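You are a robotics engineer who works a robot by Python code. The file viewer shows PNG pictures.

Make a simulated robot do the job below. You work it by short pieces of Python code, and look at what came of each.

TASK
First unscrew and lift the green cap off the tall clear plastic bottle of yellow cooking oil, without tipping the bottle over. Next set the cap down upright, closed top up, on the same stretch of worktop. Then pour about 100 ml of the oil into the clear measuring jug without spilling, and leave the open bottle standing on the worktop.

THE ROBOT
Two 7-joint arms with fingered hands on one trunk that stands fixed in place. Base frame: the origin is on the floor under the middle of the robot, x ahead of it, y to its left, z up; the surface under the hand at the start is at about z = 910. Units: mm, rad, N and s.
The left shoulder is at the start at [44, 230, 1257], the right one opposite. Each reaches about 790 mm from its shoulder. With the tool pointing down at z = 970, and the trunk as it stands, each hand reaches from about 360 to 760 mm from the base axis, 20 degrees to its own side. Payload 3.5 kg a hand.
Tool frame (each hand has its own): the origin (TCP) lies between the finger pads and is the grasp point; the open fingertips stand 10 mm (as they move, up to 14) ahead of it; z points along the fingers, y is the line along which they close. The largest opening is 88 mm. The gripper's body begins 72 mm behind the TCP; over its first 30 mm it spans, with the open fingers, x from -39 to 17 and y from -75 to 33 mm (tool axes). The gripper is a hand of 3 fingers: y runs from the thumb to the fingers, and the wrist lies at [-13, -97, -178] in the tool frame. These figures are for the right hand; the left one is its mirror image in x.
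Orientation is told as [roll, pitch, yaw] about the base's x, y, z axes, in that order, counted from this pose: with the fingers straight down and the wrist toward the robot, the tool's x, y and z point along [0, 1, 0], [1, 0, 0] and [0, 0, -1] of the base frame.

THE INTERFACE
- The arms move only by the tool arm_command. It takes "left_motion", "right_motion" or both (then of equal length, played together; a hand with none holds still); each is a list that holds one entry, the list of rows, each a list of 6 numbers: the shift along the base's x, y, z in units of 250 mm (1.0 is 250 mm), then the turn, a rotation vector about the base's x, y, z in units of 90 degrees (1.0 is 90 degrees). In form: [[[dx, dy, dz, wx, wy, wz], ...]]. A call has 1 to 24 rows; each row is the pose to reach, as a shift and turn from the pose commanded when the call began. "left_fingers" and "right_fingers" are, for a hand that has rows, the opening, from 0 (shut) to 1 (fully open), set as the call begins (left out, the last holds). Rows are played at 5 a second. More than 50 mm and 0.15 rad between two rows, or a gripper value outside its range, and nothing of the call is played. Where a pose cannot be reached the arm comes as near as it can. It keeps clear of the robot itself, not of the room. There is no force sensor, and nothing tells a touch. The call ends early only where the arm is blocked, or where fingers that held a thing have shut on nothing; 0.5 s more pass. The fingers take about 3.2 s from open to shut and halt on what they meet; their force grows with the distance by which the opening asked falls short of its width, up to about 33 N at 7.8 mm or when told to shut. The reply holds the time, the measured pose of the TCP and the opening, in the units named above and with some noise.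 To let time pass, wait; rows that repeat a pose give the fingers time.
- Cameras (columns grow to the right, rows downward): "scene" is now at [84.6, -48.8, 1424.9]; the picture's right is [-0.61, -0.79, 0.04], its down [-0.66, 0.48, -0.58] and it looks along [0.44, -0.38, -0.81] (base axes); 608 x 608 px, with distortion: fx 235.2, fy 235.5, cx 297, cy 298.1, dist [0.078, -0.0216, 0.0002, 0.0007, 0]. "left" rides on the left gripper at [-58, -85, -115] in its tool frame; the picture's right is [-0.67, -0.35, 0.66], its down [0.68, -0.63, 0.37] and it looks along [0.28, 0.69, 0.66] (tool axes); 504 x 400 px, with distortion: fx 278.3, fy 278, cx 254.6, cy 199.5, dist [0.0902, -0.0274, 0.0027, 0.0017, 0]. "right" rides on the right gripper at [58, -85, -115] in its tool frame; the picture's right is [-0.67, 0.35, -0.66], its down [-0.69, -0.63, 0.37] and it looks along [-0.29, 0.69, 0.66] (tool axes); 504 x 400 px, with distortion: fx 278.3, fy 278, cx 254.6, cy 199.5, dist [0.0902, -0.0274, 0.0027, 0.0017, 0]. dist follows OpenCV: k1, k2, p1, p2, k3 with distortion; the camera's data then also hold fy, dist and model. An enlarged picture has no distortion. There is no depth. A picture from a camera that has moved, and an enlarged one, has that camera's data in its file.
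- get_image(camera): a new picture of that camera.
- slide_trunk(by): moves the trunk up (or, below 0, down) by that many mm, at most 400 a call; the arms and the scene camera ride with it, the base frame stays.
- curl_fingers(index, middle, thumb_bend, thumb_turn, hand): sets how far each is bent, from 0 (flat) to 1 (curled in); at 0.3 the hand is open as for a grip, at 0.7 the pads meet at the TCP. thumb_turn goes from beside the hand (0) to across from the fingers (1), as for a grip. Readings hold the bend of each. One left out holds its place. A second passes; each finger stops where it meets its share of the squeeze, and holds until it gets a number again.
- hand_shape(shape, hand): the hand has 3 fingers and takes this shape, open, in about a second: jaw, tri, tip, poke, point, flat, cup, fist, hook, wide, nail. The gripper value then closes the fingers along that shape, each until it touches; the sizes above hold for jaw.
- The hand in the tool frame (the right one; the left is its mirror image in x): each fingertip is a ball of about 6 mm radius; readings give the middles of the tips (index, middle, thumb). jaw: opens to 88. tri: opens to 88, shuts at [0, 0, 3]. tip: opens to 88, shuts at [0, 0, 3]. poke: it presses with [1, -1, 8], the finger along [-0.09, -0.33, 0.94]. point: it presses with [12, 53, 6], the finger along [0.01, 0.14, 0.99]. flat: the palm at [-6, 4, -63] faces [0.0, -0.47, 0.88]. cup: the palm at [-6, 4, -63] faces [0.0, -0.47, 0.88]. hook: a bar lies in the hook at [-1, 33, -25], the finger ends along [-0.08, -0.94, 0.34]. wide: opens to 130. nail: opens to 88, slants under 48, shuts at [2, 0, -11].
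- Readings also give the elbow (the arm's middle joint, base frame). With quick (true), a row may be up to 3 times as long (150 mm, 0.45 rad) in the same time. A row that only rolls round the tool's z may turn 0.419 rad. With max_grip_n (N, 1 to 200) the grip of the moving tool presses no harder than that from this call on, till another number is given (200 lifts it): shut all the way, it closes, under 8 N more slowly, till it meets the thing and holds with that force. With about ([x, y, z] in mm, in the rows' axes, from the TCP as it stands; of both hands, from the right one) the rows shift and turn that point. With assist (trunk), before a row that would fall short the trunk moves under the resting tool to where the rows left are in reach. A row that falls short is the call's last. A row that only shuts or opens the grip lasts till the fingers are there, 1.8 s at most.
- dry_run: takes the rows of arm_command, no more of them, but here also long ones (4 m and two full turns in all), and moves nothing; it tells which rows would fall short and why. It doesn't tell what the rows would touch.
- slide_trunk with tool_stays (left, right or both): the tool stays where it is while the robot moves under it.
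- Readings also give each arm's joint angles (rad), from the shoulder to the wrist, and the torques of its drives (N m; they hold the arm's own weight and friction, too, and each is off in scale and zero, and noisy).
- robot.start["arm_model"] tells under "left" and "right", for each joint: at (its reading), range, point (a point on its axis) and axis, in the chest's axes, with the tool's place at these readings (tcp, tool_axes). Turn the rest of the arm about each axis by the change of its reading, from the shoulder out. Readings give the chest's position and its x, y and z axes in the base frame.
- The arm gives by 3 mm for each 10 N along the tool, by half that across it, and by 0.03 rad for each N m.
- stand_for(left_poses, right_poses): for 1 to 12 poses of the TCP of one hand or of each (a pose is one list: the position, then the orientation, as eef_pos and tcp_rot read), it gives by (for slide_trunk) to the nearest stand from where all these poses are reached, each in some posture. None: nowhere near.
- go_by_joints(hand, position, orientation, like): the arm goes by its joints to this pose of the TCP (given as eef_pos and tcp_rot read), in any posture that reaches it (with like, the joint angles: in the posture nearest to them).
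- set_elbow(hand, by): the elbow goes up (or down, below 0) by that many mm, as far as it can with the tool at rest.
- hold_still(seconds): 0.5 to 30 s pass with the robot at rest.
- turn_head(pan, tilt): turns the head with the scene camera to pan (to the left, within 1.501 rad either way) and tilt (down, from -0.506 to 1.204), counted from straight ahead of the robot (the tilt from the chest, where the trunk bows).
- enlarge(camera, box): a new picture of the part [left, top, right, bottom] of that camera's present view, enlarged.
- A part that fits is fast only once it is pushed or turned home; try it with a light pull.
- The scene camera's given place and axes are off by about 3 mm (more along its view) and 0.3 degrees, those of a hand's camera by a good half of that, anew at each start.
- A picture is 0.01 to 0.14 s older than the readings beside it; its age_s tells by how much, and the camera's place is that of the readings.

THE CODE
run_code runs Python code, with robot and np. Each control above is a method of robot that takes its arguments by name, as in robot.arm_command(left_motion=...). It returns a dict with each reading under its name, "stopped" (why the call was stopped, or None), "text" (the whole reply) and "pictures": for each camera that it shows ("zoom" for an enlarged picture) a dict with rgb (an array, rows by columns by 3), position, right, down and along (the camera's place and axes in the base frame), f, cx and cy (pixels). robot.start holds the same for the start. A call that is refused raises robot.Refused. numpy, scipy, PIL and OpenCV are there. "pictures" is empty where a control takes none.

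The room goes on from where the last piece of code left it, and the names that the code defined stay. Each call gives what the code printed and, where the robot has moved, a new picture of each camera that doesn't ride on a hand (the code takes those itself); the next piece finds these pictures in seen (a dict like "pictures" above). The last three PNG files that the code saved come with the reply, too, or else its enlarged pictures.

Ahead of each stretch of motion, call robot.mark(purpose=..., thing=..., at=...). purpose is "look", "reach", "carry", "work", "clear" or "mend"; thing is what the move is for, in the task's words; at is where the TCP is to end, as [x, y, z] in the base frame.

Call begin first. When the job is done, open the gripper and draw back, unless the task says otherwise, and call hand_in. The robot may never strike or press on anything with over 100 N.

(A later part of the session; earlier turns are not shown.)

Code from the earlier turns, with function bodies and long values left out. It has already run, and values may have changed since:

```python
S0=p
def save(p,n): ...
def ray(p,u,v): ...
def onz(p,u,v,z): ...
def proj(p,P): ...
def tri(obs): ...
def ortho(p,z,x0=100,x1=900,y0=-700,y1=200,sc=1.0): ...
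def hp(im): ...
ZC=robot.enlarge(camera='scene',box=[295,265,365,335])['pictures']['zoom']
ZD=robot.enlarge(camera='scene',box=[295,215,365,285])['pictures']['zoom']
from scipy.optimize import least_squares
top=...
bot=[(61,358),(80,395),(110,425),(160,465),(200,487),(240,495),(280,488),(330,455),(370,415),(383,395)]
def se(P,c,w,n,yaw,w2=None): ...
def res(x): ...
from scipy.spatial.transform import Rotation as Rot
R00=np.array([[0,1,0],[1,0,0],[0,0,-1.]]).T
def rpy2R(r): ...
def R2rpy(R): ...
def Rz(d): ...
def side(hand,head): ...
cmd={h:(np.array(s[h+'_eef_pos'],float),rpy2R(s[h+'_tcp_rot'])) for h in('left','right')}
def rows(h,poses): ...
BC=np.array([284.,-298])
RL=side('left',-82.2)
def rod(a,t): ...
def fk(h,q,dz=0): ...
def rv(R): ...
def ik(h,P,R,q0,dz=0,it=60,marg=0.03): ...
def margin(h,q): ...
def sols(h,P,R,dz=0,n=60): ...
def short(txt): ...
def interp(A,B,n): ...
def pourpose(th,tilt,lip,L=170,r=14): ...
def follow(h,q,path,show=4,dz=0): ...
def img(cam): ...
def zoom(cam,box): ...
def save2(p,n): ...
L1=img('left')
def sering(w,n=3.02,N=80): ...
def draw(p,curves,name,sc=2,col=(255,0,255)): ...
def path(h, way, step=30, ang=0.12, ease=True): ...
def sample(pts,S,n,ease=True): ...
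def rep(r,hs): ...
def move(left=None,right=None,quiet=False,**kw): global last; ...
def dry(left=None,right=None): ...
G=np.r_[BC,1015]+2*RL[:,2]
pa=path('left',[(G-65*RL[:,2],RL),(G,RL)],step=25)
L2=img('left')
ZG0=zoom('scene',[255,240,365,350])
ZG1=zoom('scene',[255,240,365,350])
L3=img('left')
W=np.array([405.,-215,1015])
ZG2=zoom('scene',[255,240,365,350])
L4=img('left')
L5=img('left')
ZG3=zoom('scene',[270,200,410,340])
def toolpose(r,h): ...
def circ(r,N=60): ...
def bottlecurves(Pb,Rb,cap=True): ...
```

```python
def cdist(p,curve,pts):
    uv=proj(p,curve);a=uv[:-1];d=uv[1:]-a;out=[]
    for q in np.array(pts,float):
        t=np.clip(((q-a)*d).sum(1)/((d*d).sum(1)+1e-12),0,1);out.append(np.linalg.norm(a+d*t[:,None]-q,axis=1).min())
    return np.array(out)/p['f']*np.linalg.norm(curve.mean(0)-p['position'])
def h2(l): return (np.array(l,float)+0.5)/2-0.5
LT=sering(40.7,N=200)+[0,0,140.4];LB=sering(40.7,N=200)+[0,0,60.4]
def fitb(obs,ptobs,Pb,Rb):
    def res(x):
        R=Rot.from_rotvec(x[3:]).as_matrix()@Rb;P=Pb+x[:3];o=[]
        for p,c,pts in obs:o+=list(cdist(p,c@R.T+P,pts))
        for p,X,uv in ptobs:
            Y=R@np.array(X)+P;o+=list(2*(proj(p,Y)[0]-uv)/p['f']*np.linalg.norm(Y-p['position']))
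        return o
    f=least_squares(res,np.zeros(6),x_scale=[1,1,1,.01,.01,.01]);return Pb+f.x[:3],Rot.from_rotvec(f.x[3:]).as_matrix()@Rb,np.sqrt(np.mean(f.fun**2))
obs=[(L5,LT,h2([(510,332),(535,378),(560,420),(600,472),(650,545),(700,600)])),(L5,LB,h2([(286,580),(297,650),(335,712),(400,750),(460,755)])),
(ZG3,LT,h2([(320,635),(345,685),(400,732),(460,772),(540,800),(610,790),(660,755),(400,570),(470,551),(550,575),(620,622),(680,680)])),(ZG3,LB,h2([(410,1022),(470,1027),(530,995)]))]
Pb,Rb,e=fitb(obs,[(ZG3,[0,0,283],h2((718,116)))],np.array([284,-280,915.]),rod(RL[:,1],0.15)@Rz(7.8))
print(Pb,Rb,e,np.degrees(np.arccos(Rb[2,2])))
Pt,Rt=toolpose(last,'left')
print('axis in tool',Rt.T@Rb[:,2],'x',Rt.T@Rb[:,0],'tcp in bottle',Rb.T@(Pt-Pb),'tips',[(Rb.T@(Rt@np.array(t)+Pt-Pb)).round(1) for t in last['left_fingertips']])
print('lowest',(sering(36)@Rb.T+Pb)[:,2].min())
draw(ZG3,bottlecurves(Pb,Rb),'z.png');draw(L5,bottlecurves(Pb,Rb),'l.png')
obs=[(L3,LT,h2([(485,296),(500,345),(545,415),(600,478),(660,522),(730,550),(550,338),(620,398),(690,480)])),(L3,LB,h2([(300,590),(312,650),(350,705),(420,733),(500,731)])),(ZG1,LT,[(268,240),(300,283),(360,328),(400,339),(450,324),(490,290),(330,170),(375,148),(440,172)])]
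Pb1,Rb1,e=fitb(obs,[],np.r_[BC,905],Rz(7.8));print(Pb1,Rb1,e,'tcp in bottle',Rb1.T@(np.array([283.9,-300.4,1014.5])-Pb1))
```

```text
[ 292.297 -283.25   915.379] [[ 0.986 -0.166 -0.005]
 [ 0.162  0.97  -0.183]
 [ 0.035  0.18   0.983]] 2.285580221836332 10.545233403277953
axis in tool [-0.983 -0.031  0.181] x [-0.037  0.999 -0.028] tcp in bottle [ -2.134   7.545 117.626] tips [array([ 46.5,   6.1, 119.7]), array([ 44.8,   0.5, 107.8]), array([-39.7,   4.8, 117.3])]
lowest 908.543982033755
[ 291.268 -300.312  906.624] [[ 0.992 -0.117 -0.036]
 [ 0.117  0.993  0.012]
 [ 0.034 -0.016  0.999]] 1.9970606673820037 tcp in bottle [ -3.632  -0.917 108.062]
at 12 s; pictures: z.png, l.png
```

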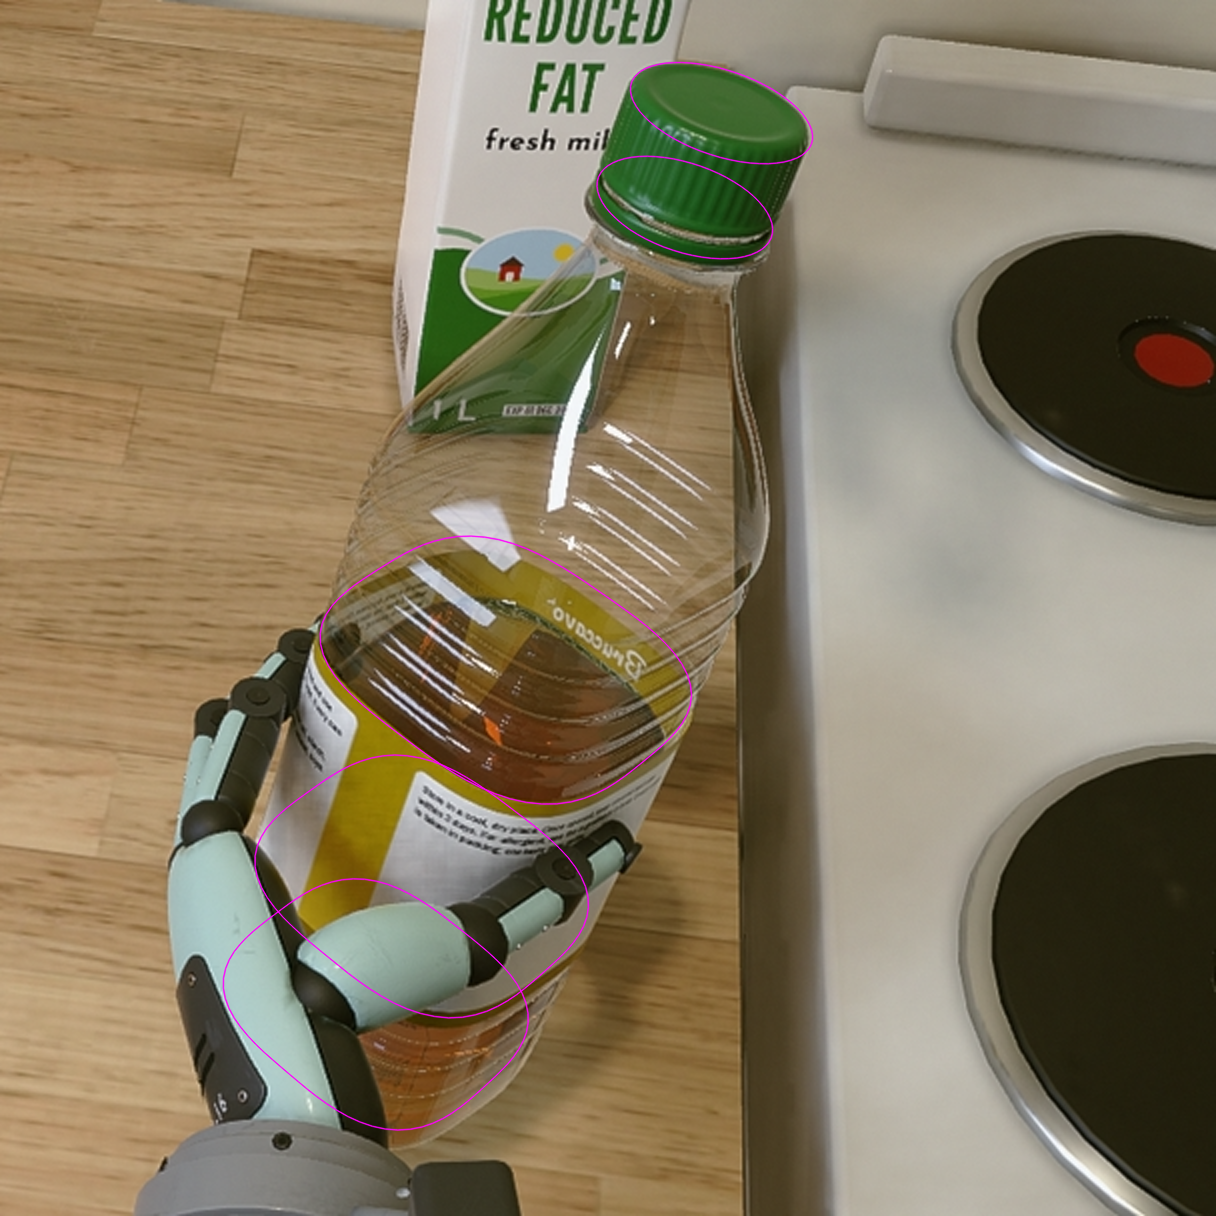

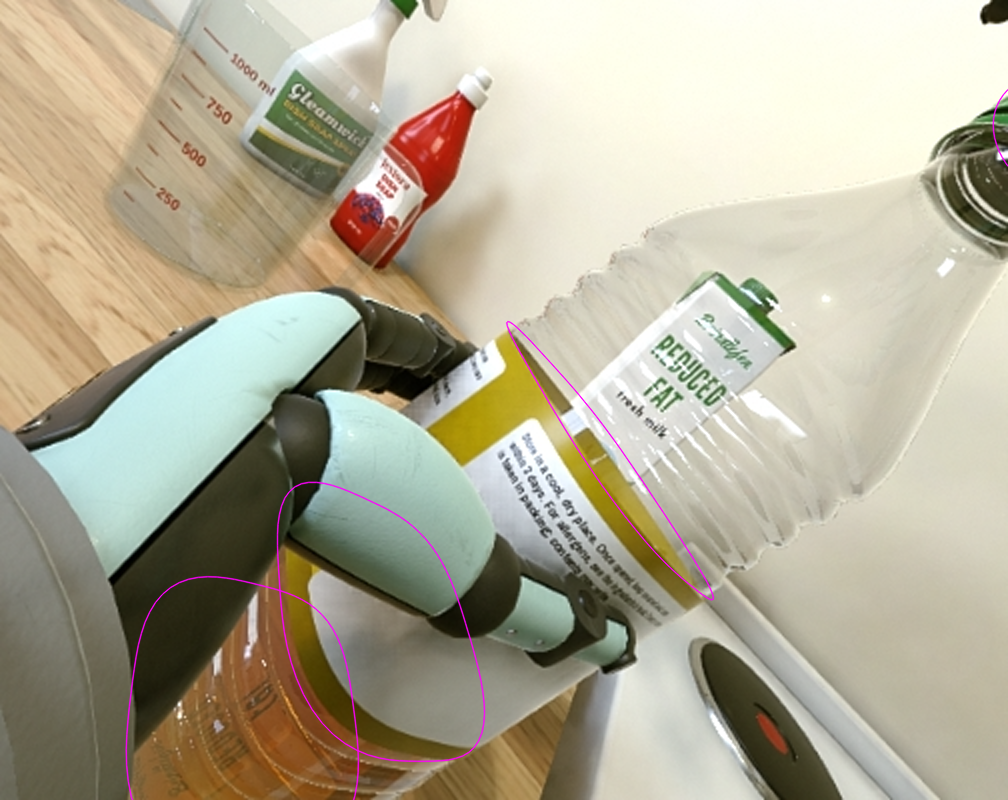

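```python
save2(L2,'l2.png');save2(ZG0,'g0.png');save2(ZG1,'g1.png')
q=np.array(last['left_joint angles']);P,R,pts,axs=fk('left',q)
J=np.cross(axs,P-[0,0,50]-pts);print(J[:,2]/1000, np.array([9.14,-4.1,6.92,4.79,-1.68,-0.35,0.03])-np.array([7.6,-2.5,5.1,2.9,-0.5,0.05,-0.08]))
print({k:v for k,v in robot.get_image(camera='left').items() if k not in('pictures',)})
```

```text
[ 0.254 -0.25   0.337  0.246 -0.175 -0.053  0.03 ] [ 1.54 -1.6   1.82  1.89 -1.18 -0.4   0.11]
{'stopped': None, 'text': 'taken', 'taken': ''}
at 12 s; pictures: l2.png, g0.png, g1.png
```

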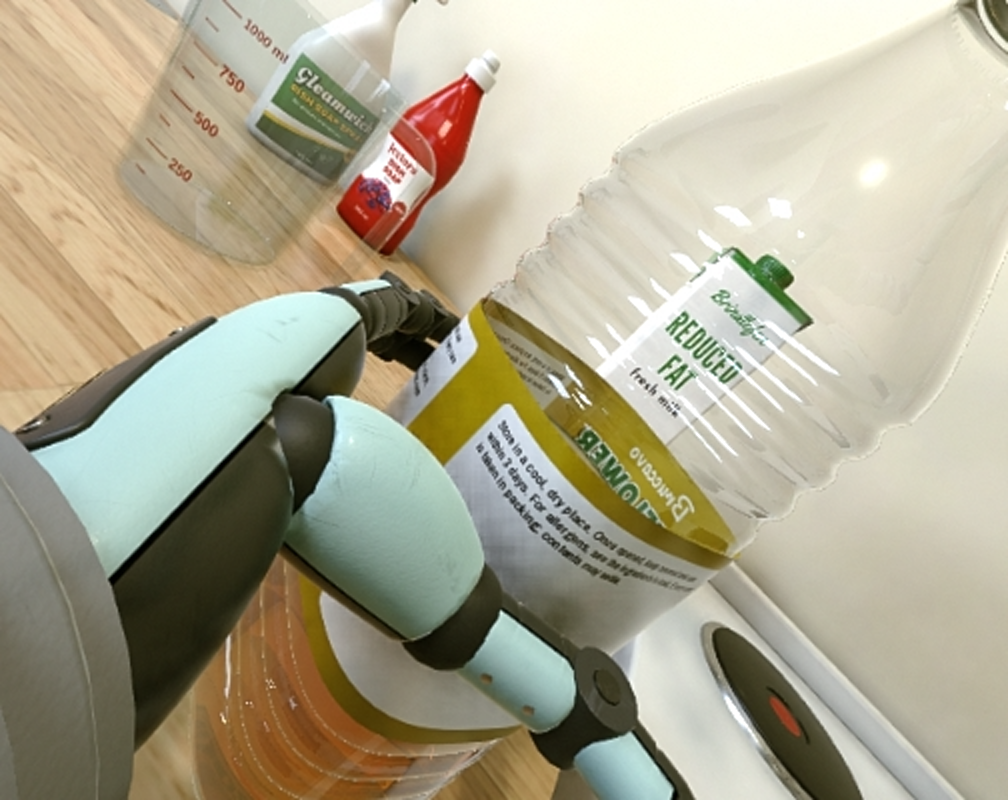

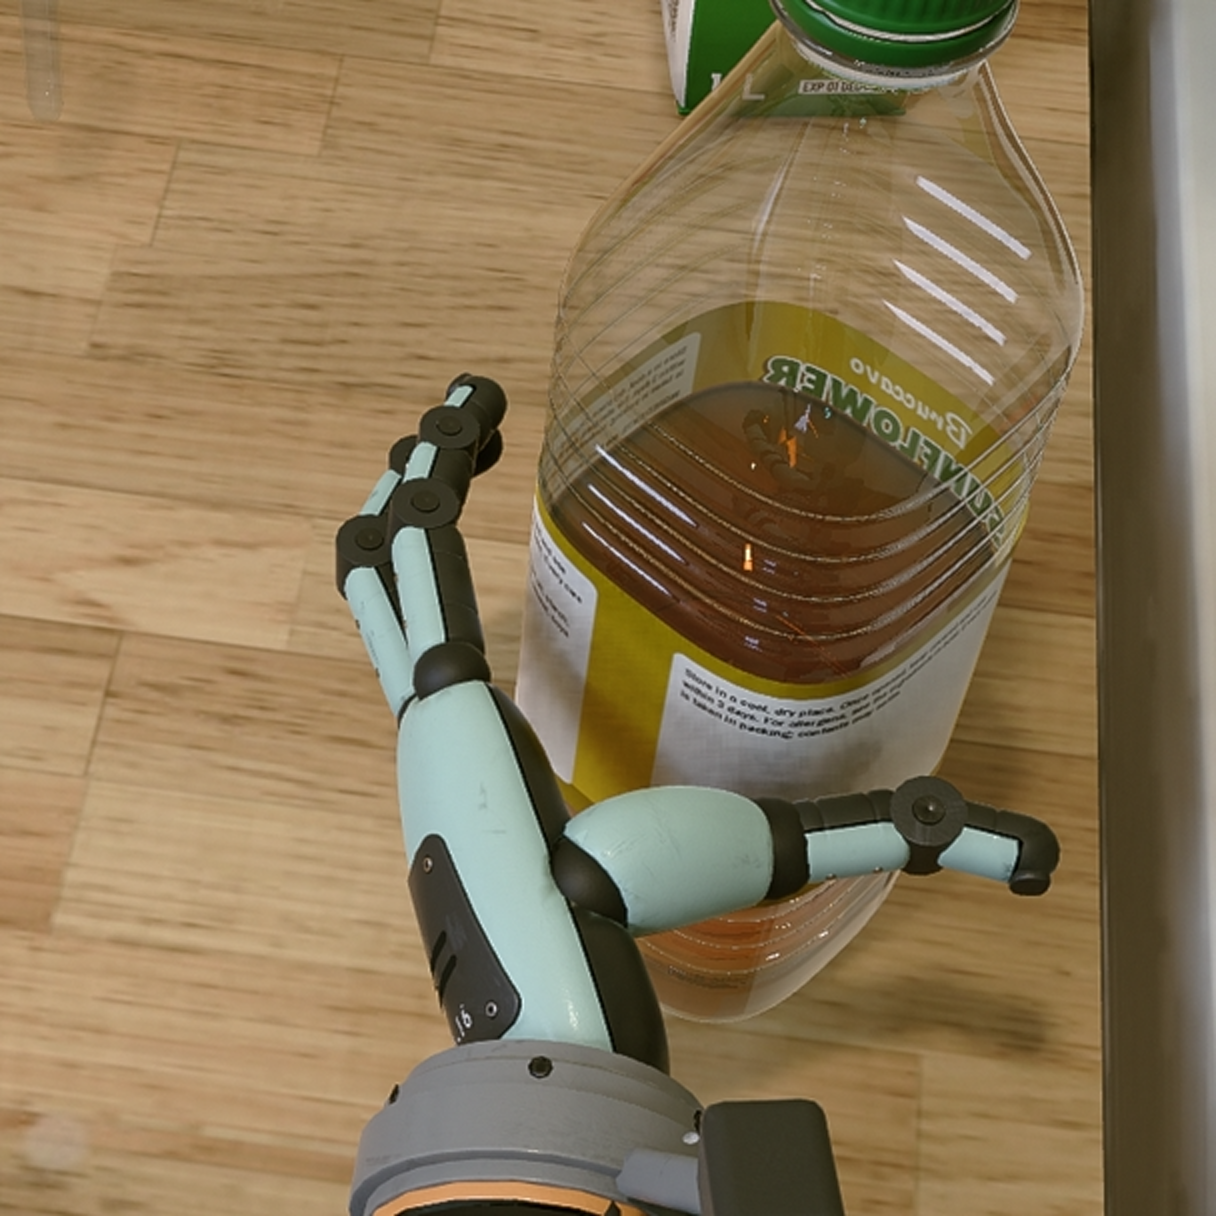

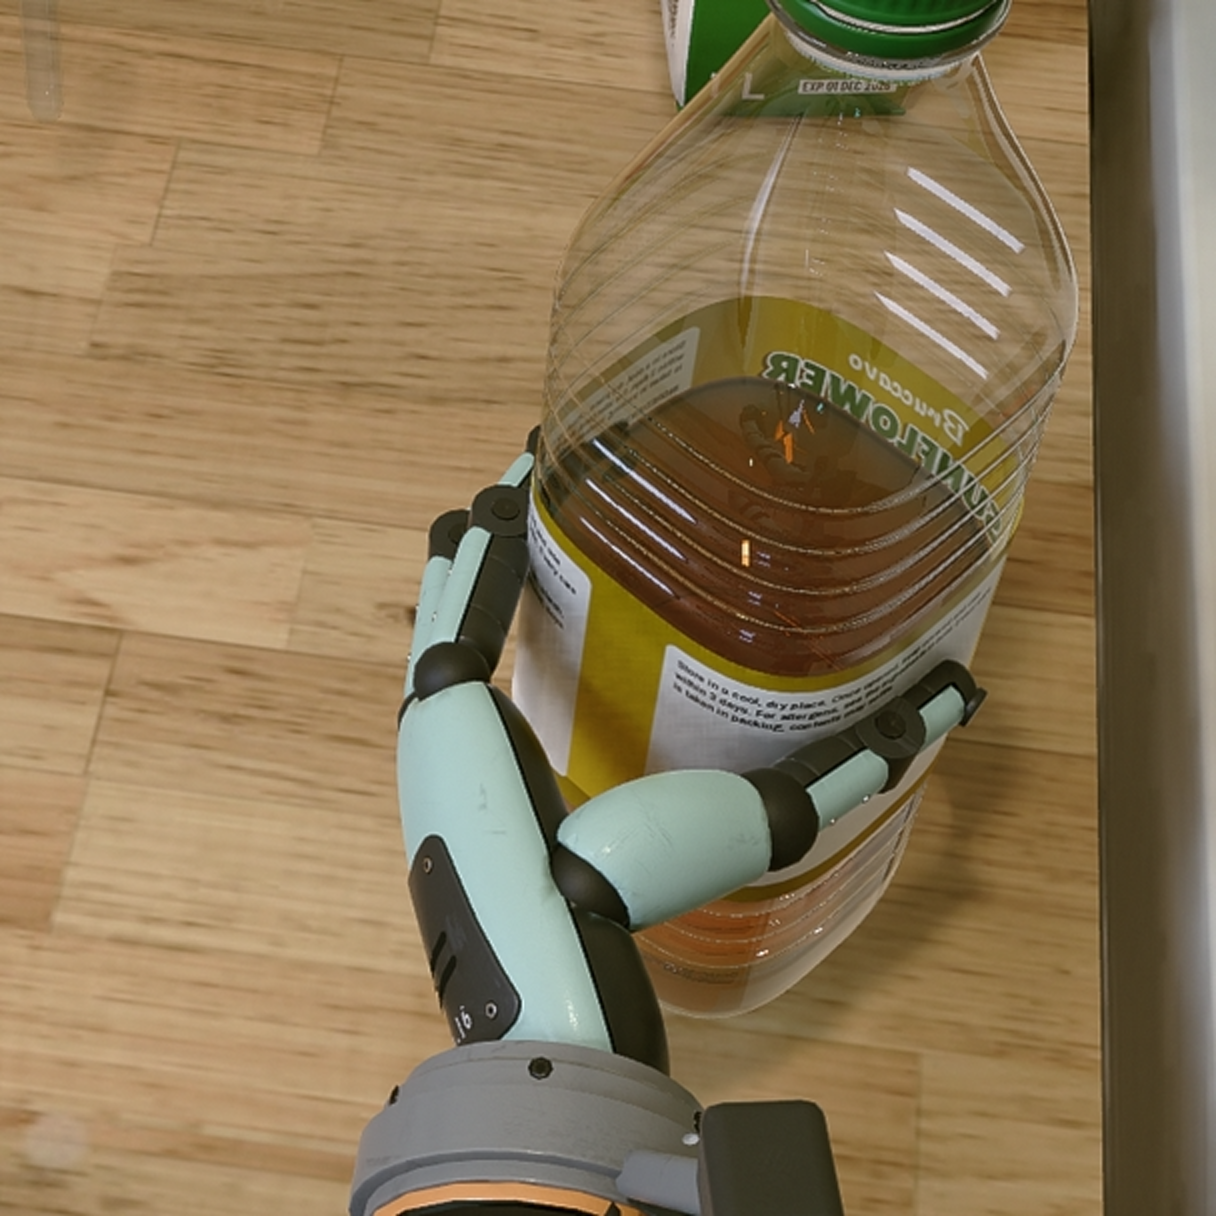

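```python
def adj(p,x):
    p=dict(p);B=np.stack([p['right'],p['down'],p['along']],1);R=Rot.from_rotvec(B@x[3:6]).as_matrix()
    p['position']=p['position']+B@x[:3]
    for k in('right','down','along'):p[k]=R@p[k]
    return p
L2top=h2([(485,298),(497,340),(545,418),(600,480),(660,527),(730,556),(550,338),(620,400),(690,480),(728,530)])
L2bot=h2([(301,590),(312,655),(350,708),(420,739),(500,738)])
L1top=h2([(728,600),(745,645),(790,722),(840,790),(770,607),(820,655),(880,730),(920,790)])
L5top=h2([(510,332),(535,378),(560,420),(600,472),(650,545),(700,600)]);L5bot=h2([(286,580),(297,650),(335,712),(400,750),(460,755)])
G3top=h2([(320,635),(345,685),(400,732),(460,772),(540,800),(610,790),(660,755),(400,570),(470,551),(550,575),(620,622),(680,680)]);G3bot=h2([(410,1022),(470,1027),(530,995)])
def ptres(p,Y,uv): return list((proj(p,Y)[0]-uv)/p['f']*np.linalg.norm(Y-p['position']))
def unpack(x):
    cx,cy,yaw,w,n,z1,z2,zc=x[:8];F=x[8:11]
    return np.array([cx,cy,905]),Rz(yaw),sering(w,n,120)+[0,0,z1],sering(w,n,120)+[0,0,z2],np.array([0,0,zc]),F,x[11:14],Rot.from_rotvec(x[14:17]).as_matrix(),x[17:23],x[23:29]
def res(x):
    P0,R0_,T,B,Cp,F,P1,R1,cs,cl=unpack(x);o=[]
    for p,c,pts in [(adj(ZC,cs),T,top),(adj(ZC,cs),B,bot),(adj(L2,cl),T,L2top),(adj(L2,cl),B,L2bot),(adj(L1,cl),T,L1top)]: o+=list(cdist(p,c@R0_.T+P0,pts))
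    for p,c,pts in [(adj(ZG3,cs),T,G3top),(adj(ZG3,cs),B,G3bot),(adj(L5,cl),T,L5top),(adj(L5,cl),B,L5bot)]: o+=list(cdist(p,c@R1.T+P1,pts))
    o+=ptres(adj(ZD,cs),R0_@Cp+P0,(380,103))+ptres(adj(ZG3,cs),R1@Cp+P1,h2((718,116)))
    o+=ptres(adj(ZC,cs),R0_@F+P0,(193,311))+ptres(adj(L1,cl),R0_@F+P0,h2((801,747)))+ptres(adj(L2,cl),R0_@F+P0,h2((501,421)))+ptres(adj(L5,cl),R1@F+P1,h2((527,434)))+ptres(adj(ZG3,cs),R1@F+P1,h2((423,788)))
    o=list(np.array(o)/0.6)
    return o+list(cs/[2,2,4,.004,.004,.004])+list(cl/[1.3,1.3,2.4,.003,.003,.003])
x0=np.r_[284,-298,7.8,40.7,3,140,60,283,-12,42,135,Pb,rv(Rb),np.zeros(12)]
f=least_squares(res,x0,x_scale=np.r_[np.ones(14),[.01]*3,1,1,1,.01,.01,.01,1,1,1,.01,.01,.01]);print(f.x,np.sqrt(np.mean(f.fun**2)))
P0,R0_,LT,LB,CapT,F,Pb,Rb,CS,CL=unpack(f.x)
print(np.degrees(np.arccos(Rb[2,2])),'axis in tool',Rt.T@Rb[:,2],'x',Rt.T@Rb[:,0],'tcp in bottle',Rb.T@(Pt-Pb),'tips',[(Rb.T@(Rt@np.array(t)+Pt-Pb)).round(1) for t in last['left_fingertips']])
cv=[LT,LB,sering(f.x[3]-1)+[0,0,12],circ(17.3)+CapT]
draw(adj(ZG3,CS),[c@Rb.T+Pb for c in cv],'z.png');draw(adj(L5,CL),[c@Rb.T+Pb for c in cv],'l.png');draw(adj(L2,CL),[c@R0_.T+P0 for c in cv],'l2.png')
```

```text
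[ 287.107 -299.337    6.858   40.721    2.97   140.226   62.92   279.761  -14.496   41.214  134.085  289.328 -279.108  914.084    0.229    0.028
    0.078   -0.847    0.223    6.664    0.006    0.002   -0.004    0.606   -0.146   -1.726    0.001   -0.005   -0.008] 1.5563891999700303
13.231252030975934 axis in tool [-0.973  0.004  0.229] x [0.017 0.998 0.055] tcp in bottle [ -4.645   8.889 119.267] tips [array([ 43.8,  12.1, 123.1]), array([ 43. ,   5.8, 111.4]), array([-41.7,   2.7, 117.8])]
at 12 s; pictures: z.png, l.png, l2.png
```

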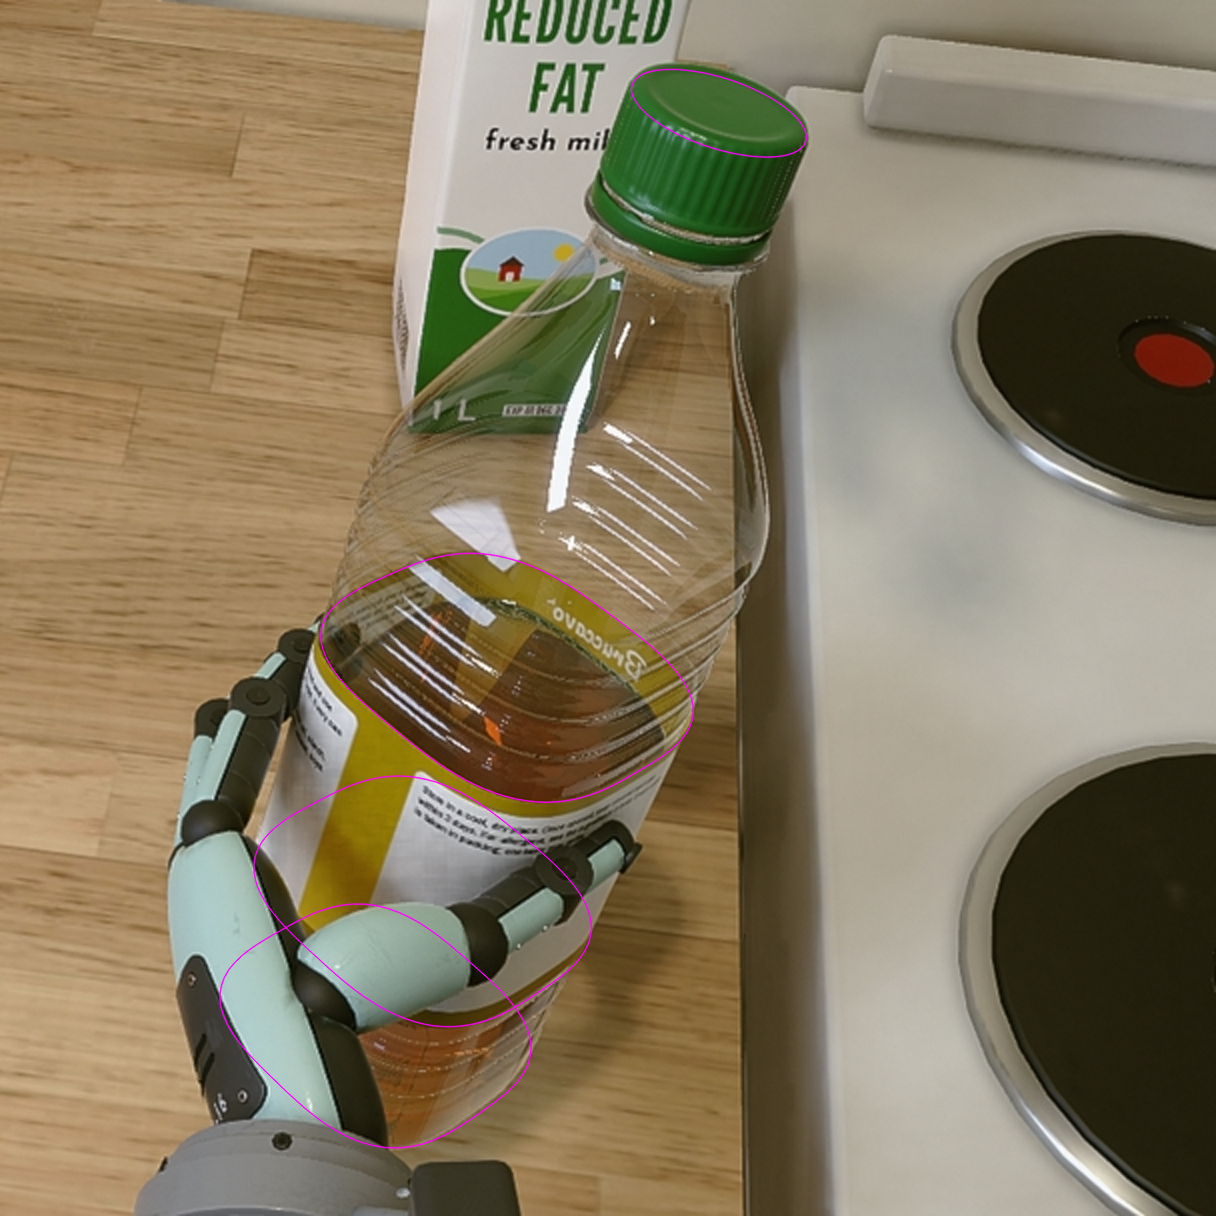

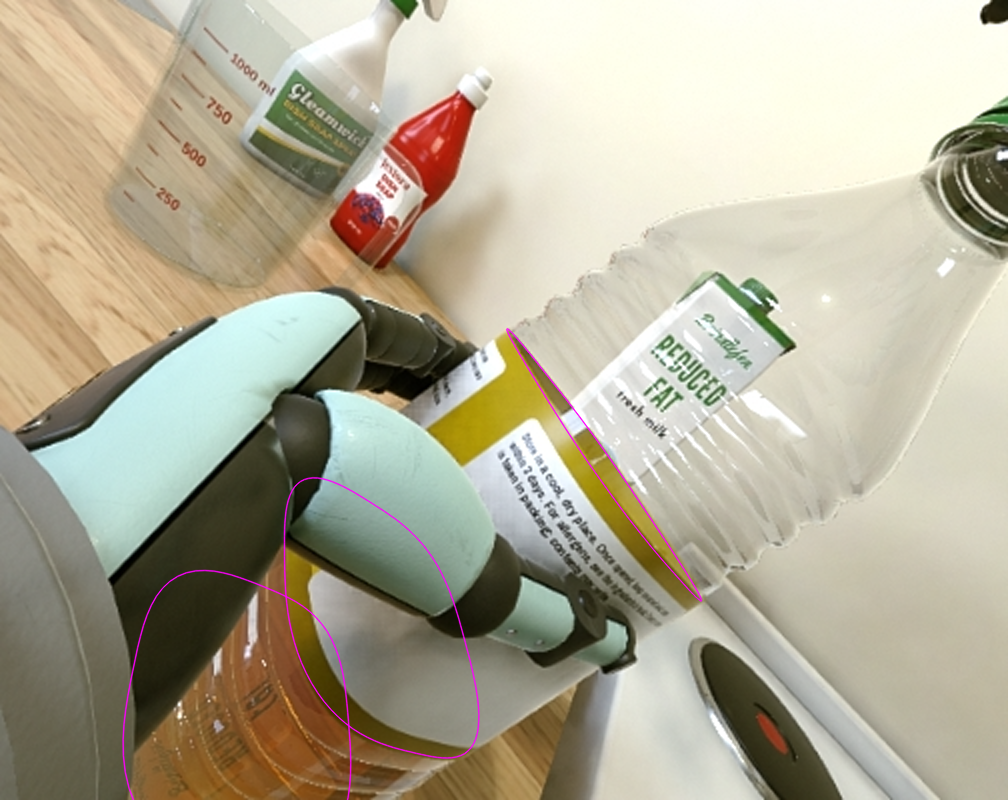

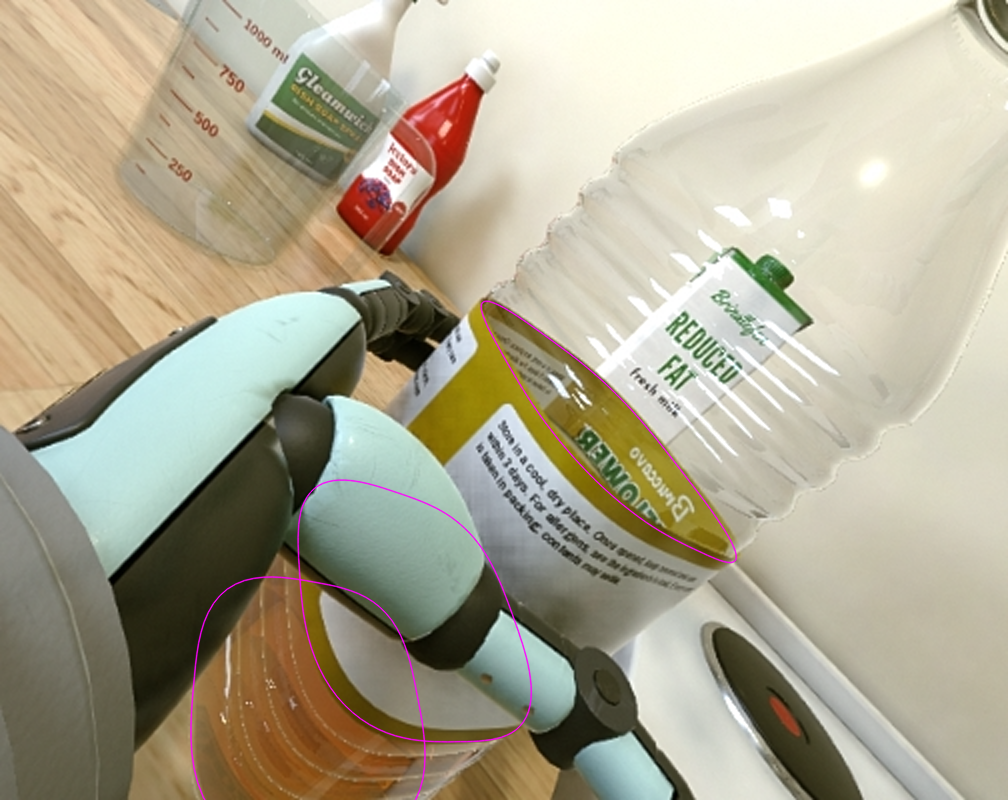

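```python
def intool(p,uv,xt,P,R):
    o,d=ray(p,*uv);o=R.T@(o-P);d=R.T@d;return o+d*(xt-o[0])/d[0]
Pg=np.array([283.9,-300.4,1014.5])
for nm,pp,l in [('closed',ZG1,dict(tCMC=((585,885),0),tMCP=((778,818),0),tIP=((890,728),-7),tTip=((952,688),0),iMCP=((452,678),-10),iPIP=((505,510),-14),mPIP=((455,535),4))),('wide',ZG0,dict(tCMC=((585,885),0),tMCP=((770,848),0),tIP=((928,808),-7),tTip=((1030,848),0),iMCP=((452,678),-10),iPIP=((425,502),-14),iDIP=((448,427),-12),iTip=((478,402),-5),mPIP=((368,541),4)))]:
    print(nm,{k:intool(adj(pp,CS),h2(uv),xt,Pg,RL).round(1)[1:].tolist() for k,(uv,xt) in l.items()})
print('bottle in tool before',RL.T@(P0-Pg))
```

```text
closed {'tCMC': [-20.0, -75.5], 'tMCP': [-34.9, -39.5], 'tIP': [-38.8, -13.5], 'tTip': [-39.0, 6.9], 'iMCP': [23.9, -65.7], 'iPIP': [42.8, -32.5], 'mPIP': [54.6, -33.2]}
wide {'tCMC': [-19.6, -75.4], 'tMCP': [-37.7, -45.4], 'tIP': [-54.3, -22.1], 'tTip': [-71.0, -10.9], 'iMCP': [24.3, -65.7], 'iPIP': [55.0, -42.2], 'iDIP': [66.5, -24.3], 'iTip': [71.0, -10.7], 'mPIP': [65.7, -46.8]}
bottle in tool before [109.5     3.322  -0.618]
at 12 s; pictures: none, as the robot has not moved
```

```python
Pc,Rc=cmd['left']
Rup=rod(RL[:,1],np.radians(-13))@RL
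print(Rup@(Rt.T@Rb[:,2]))
Pm=Pc+[25,18,3];Rm=Rz(4)@Rup
pa=path('left',[(Pm,Rm)],step=15,ang=0.06);print(len(pa));dry(left=pa)
if (Rup@(Rt.T@Rb[:,2]))[2]>0.99:
    r=move(left=pa,left_fingers=0.0)
    L6=img('left');ZG4=zoom('scene',[245,190,385,330])
    save(np.concatenate([L5['rgb'],L6['rgb']],1),'l.png');save2(ZG4,'z.png')
```

```text
[ 0.004 -0.004  1.   ]
6
every row is in reach
left fingertips at the last pose, as now bent (base frame): [[359.0, -270.0, 1040.0], [361.0, -276.0, 1027.0], [276.0, -292.0, 1035.0]]
t 13.3 stopped None
  left [311.1, -280.0, 1034.7] [-1.791, 0.0, 0.203] w 77.4 err [-1.2 -0.  -1.3] [ 0.38  0.08 -0.17] 
   q [0.939, -0.101, -1.587, 1.539, 1.77, 1.41, -0.124] tq [9.22, -5.54, 6.57, 4.65, -1.62, -0.08, 0.08] 
   tips [[-3.4, 48.0, 1.7], [10.7, 48.3, 3.7], [0.8, -37.6, 4.8]] [0.34, 0.32, 0.34, 0.99]
at 13 s; pictures: scene, l.png, z.png
```

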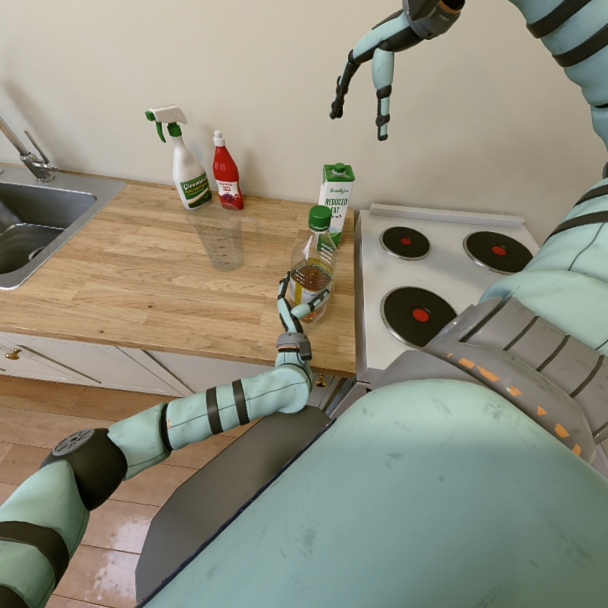

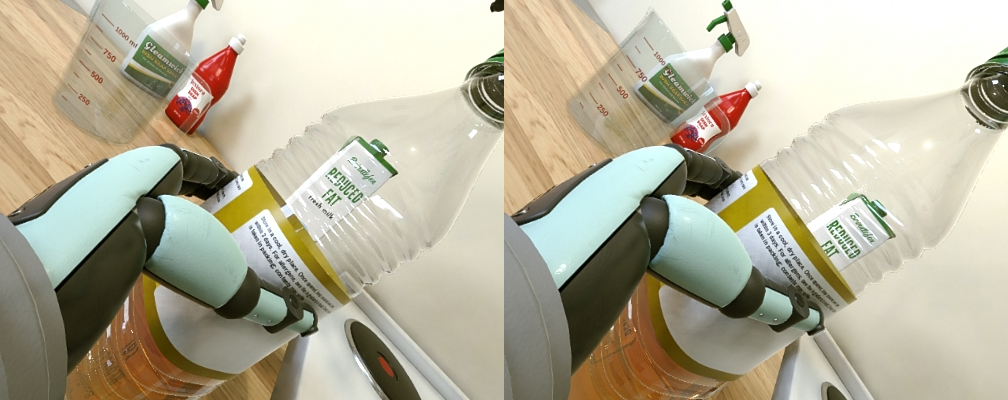

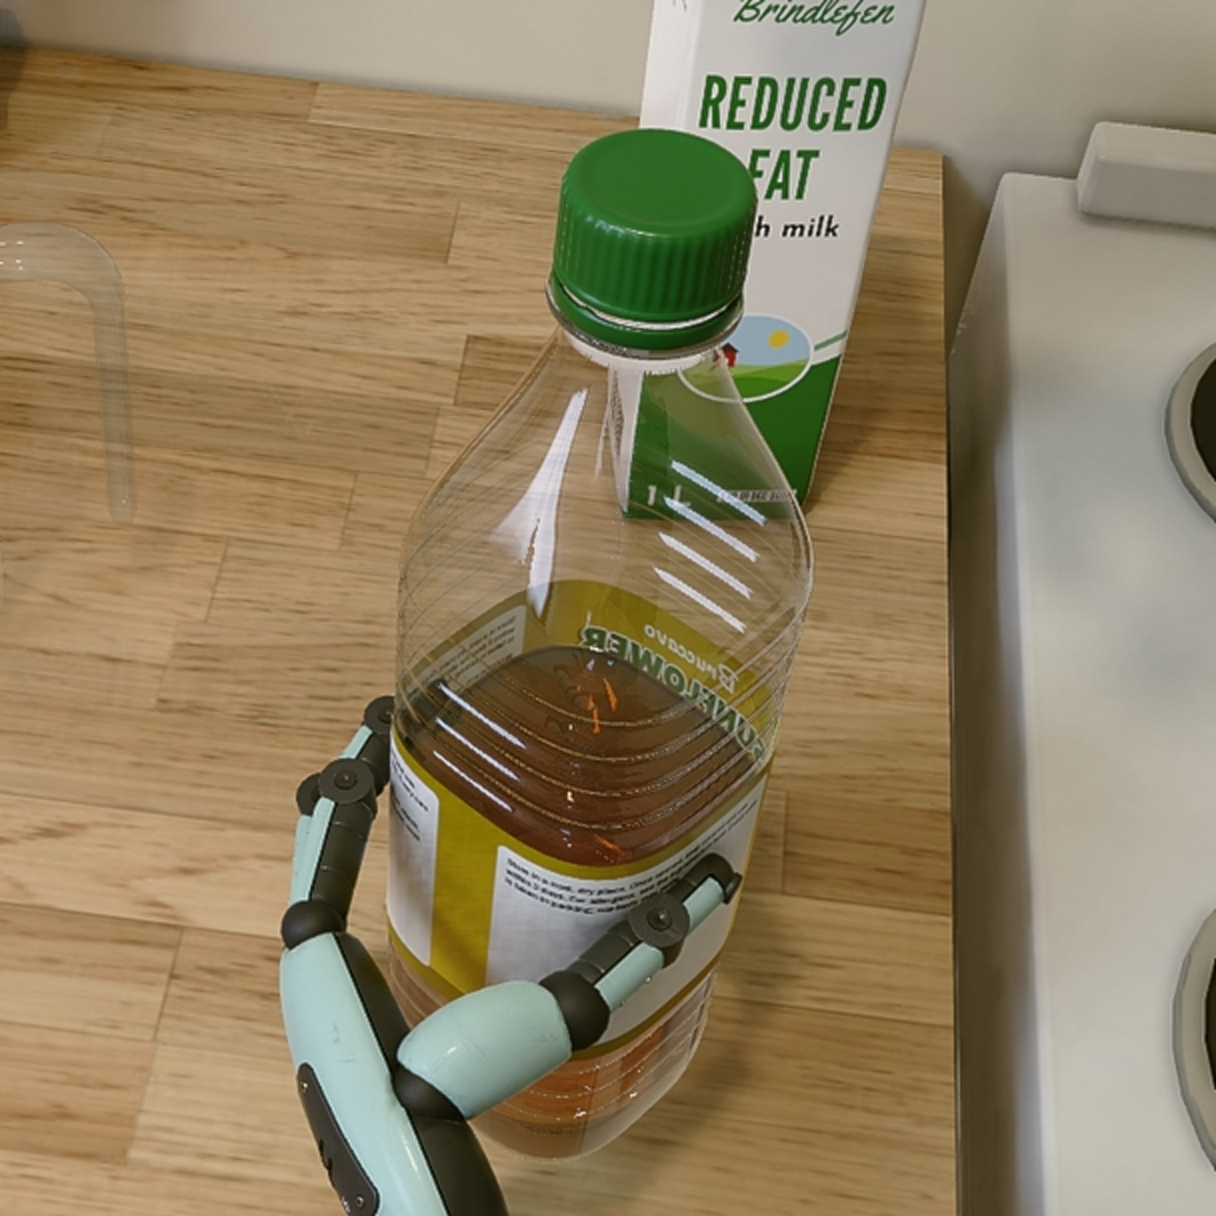

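```python
BinT=(Rt.T@(Pb-Pt),Rt.T@Rb)
RW=Rz(20)@rod(RL[:,1],np.radians(-13.3))@RL;W=np.array([400.,-205,1024.3])
def bottle_at(P,R): return P+R@BinT[0],R@BinT[1]
Pw,Rw=bottle_at(W,RW);CAP=Pw+Rw@CapT;print(Pw,Rw[:,2],CAP)
n=16
pl=path('left',[(W+[0,0,11],RW)],step=11)
pl=pl+[(W+[0,0,d],RW) for d in(6,2.5,0)]
n=len(pl);print(n)
HOV=np.r_[CAP[:2],CAP[2]+40]
pr=sample([cmd['right'],(HOV,Rz(-85)@R00)],np.array([0,1.]),n)
dry(left=pl,right=pr)
dry(left=[pl[-1]]*20,right=[(HOV,Rz(-40)@R00)]+[(CAP-[0,0,7],Rz(y)@R00) for y in range(-85,105,10)])
```

```text
[ 407.57  -211.484  905.028] [0.003 0.003 1.   ] [ 408.384 -210.717 1184.787]
15
every row is in reach
left fingertips at the last pose, as now bent (base frame): [[443.0, -183.0, 1027.0], [445.0, -188.0, 1015.0], [368.0, -226.0, 1024.0]]
right fingertips at the last pose, as now bent (base frame): [[416.0, -258.0, 1225.0], [402.0, -260.0, 1224.0], [402.0, -159.0, 1226.0]]
every row is in reach
left fingertips at the last pose, as now bent (base frame): [[443.0, -183.0, 1027.0], [445.0, -188.0, 1015.0], [368.0, -226.0, 1024.0]]
right fingertips at the last pose, as now bent (base frame): [[397.0, -161.0, 1178.0], [411.0, -159.0, 1177.0], [411.0, -259.0, 1179.0]]
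at 13 s; pictures: scene
```

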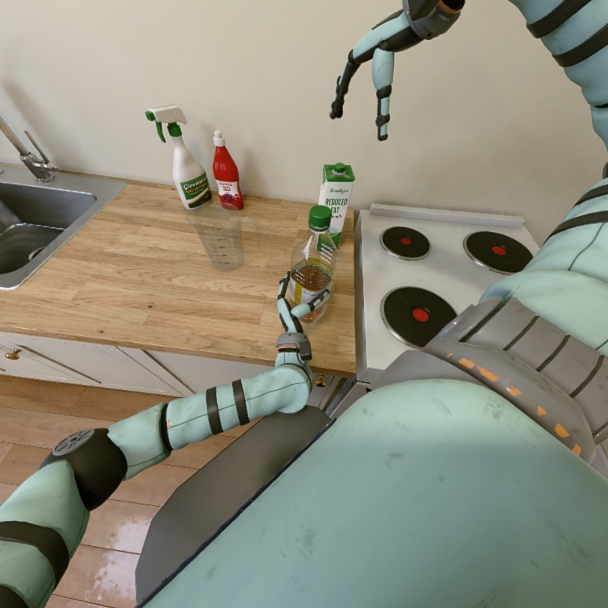

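```python
robot.mark(purpose='carry',thing='bottle of cooking oil',at=list(map(float,W)))
r=move(left=pl,right=pr,right_fingers=0.62)
L7=img('left');R1=img('right')
u,v=proj(S0,CAP)[0];ZK=zoom('scene',[u-35,v-45,u+35,v+25])
save(np.concatenate([L6['rgb'],L7['rgb']],1),'l.png');save2(R1,'r.png');draw(adj(ZK,CS),[circ(17.3)+CAP],'z.png')
```

```text
t 18.3 stopped None
  left [399.8, -204.6, 1023.8] [-1.799, -0.001, 0.488] w 78.0 err [-0.2  0.4 -0.5] [0.23 0.05 0.16] 
   q [0.888, 0.023, -1.491, 1.532, 1.684, 1.553, -0.187] tq [10.96, -3.94, 5.93, 4.74, -1.55, -0.23, 0.08] 
   tips [[-4.7, 48.5, 1.3], [10.1, 48.2, 3.4], [-0.2, -36.9, 4.2]] [0.33, 0.32, 0.33, 0.98]
  right [405.9, -208.9, 1227.4] [-0.001, 0.004, -1.481] w 53.3 err [-2.5  1.8  2.6] [0.22 0.08 0.15] 
   q [2.71, 0.852, -2.358, 1.894, 2.74, -1.89, 3.012] tq [8.5, 0.96, 3.13, -3.84, -0.23, -0.28, 0.07] 
   tips [[5.2, 33.2, 3.3], [-8.7, 32.6, 3.4], [-0.2, -33.4, 2.1]] [0.46, 0.45, 0.47, 1.0]
at 18 s; pictures: scene, l.png, r.png, z.png
```

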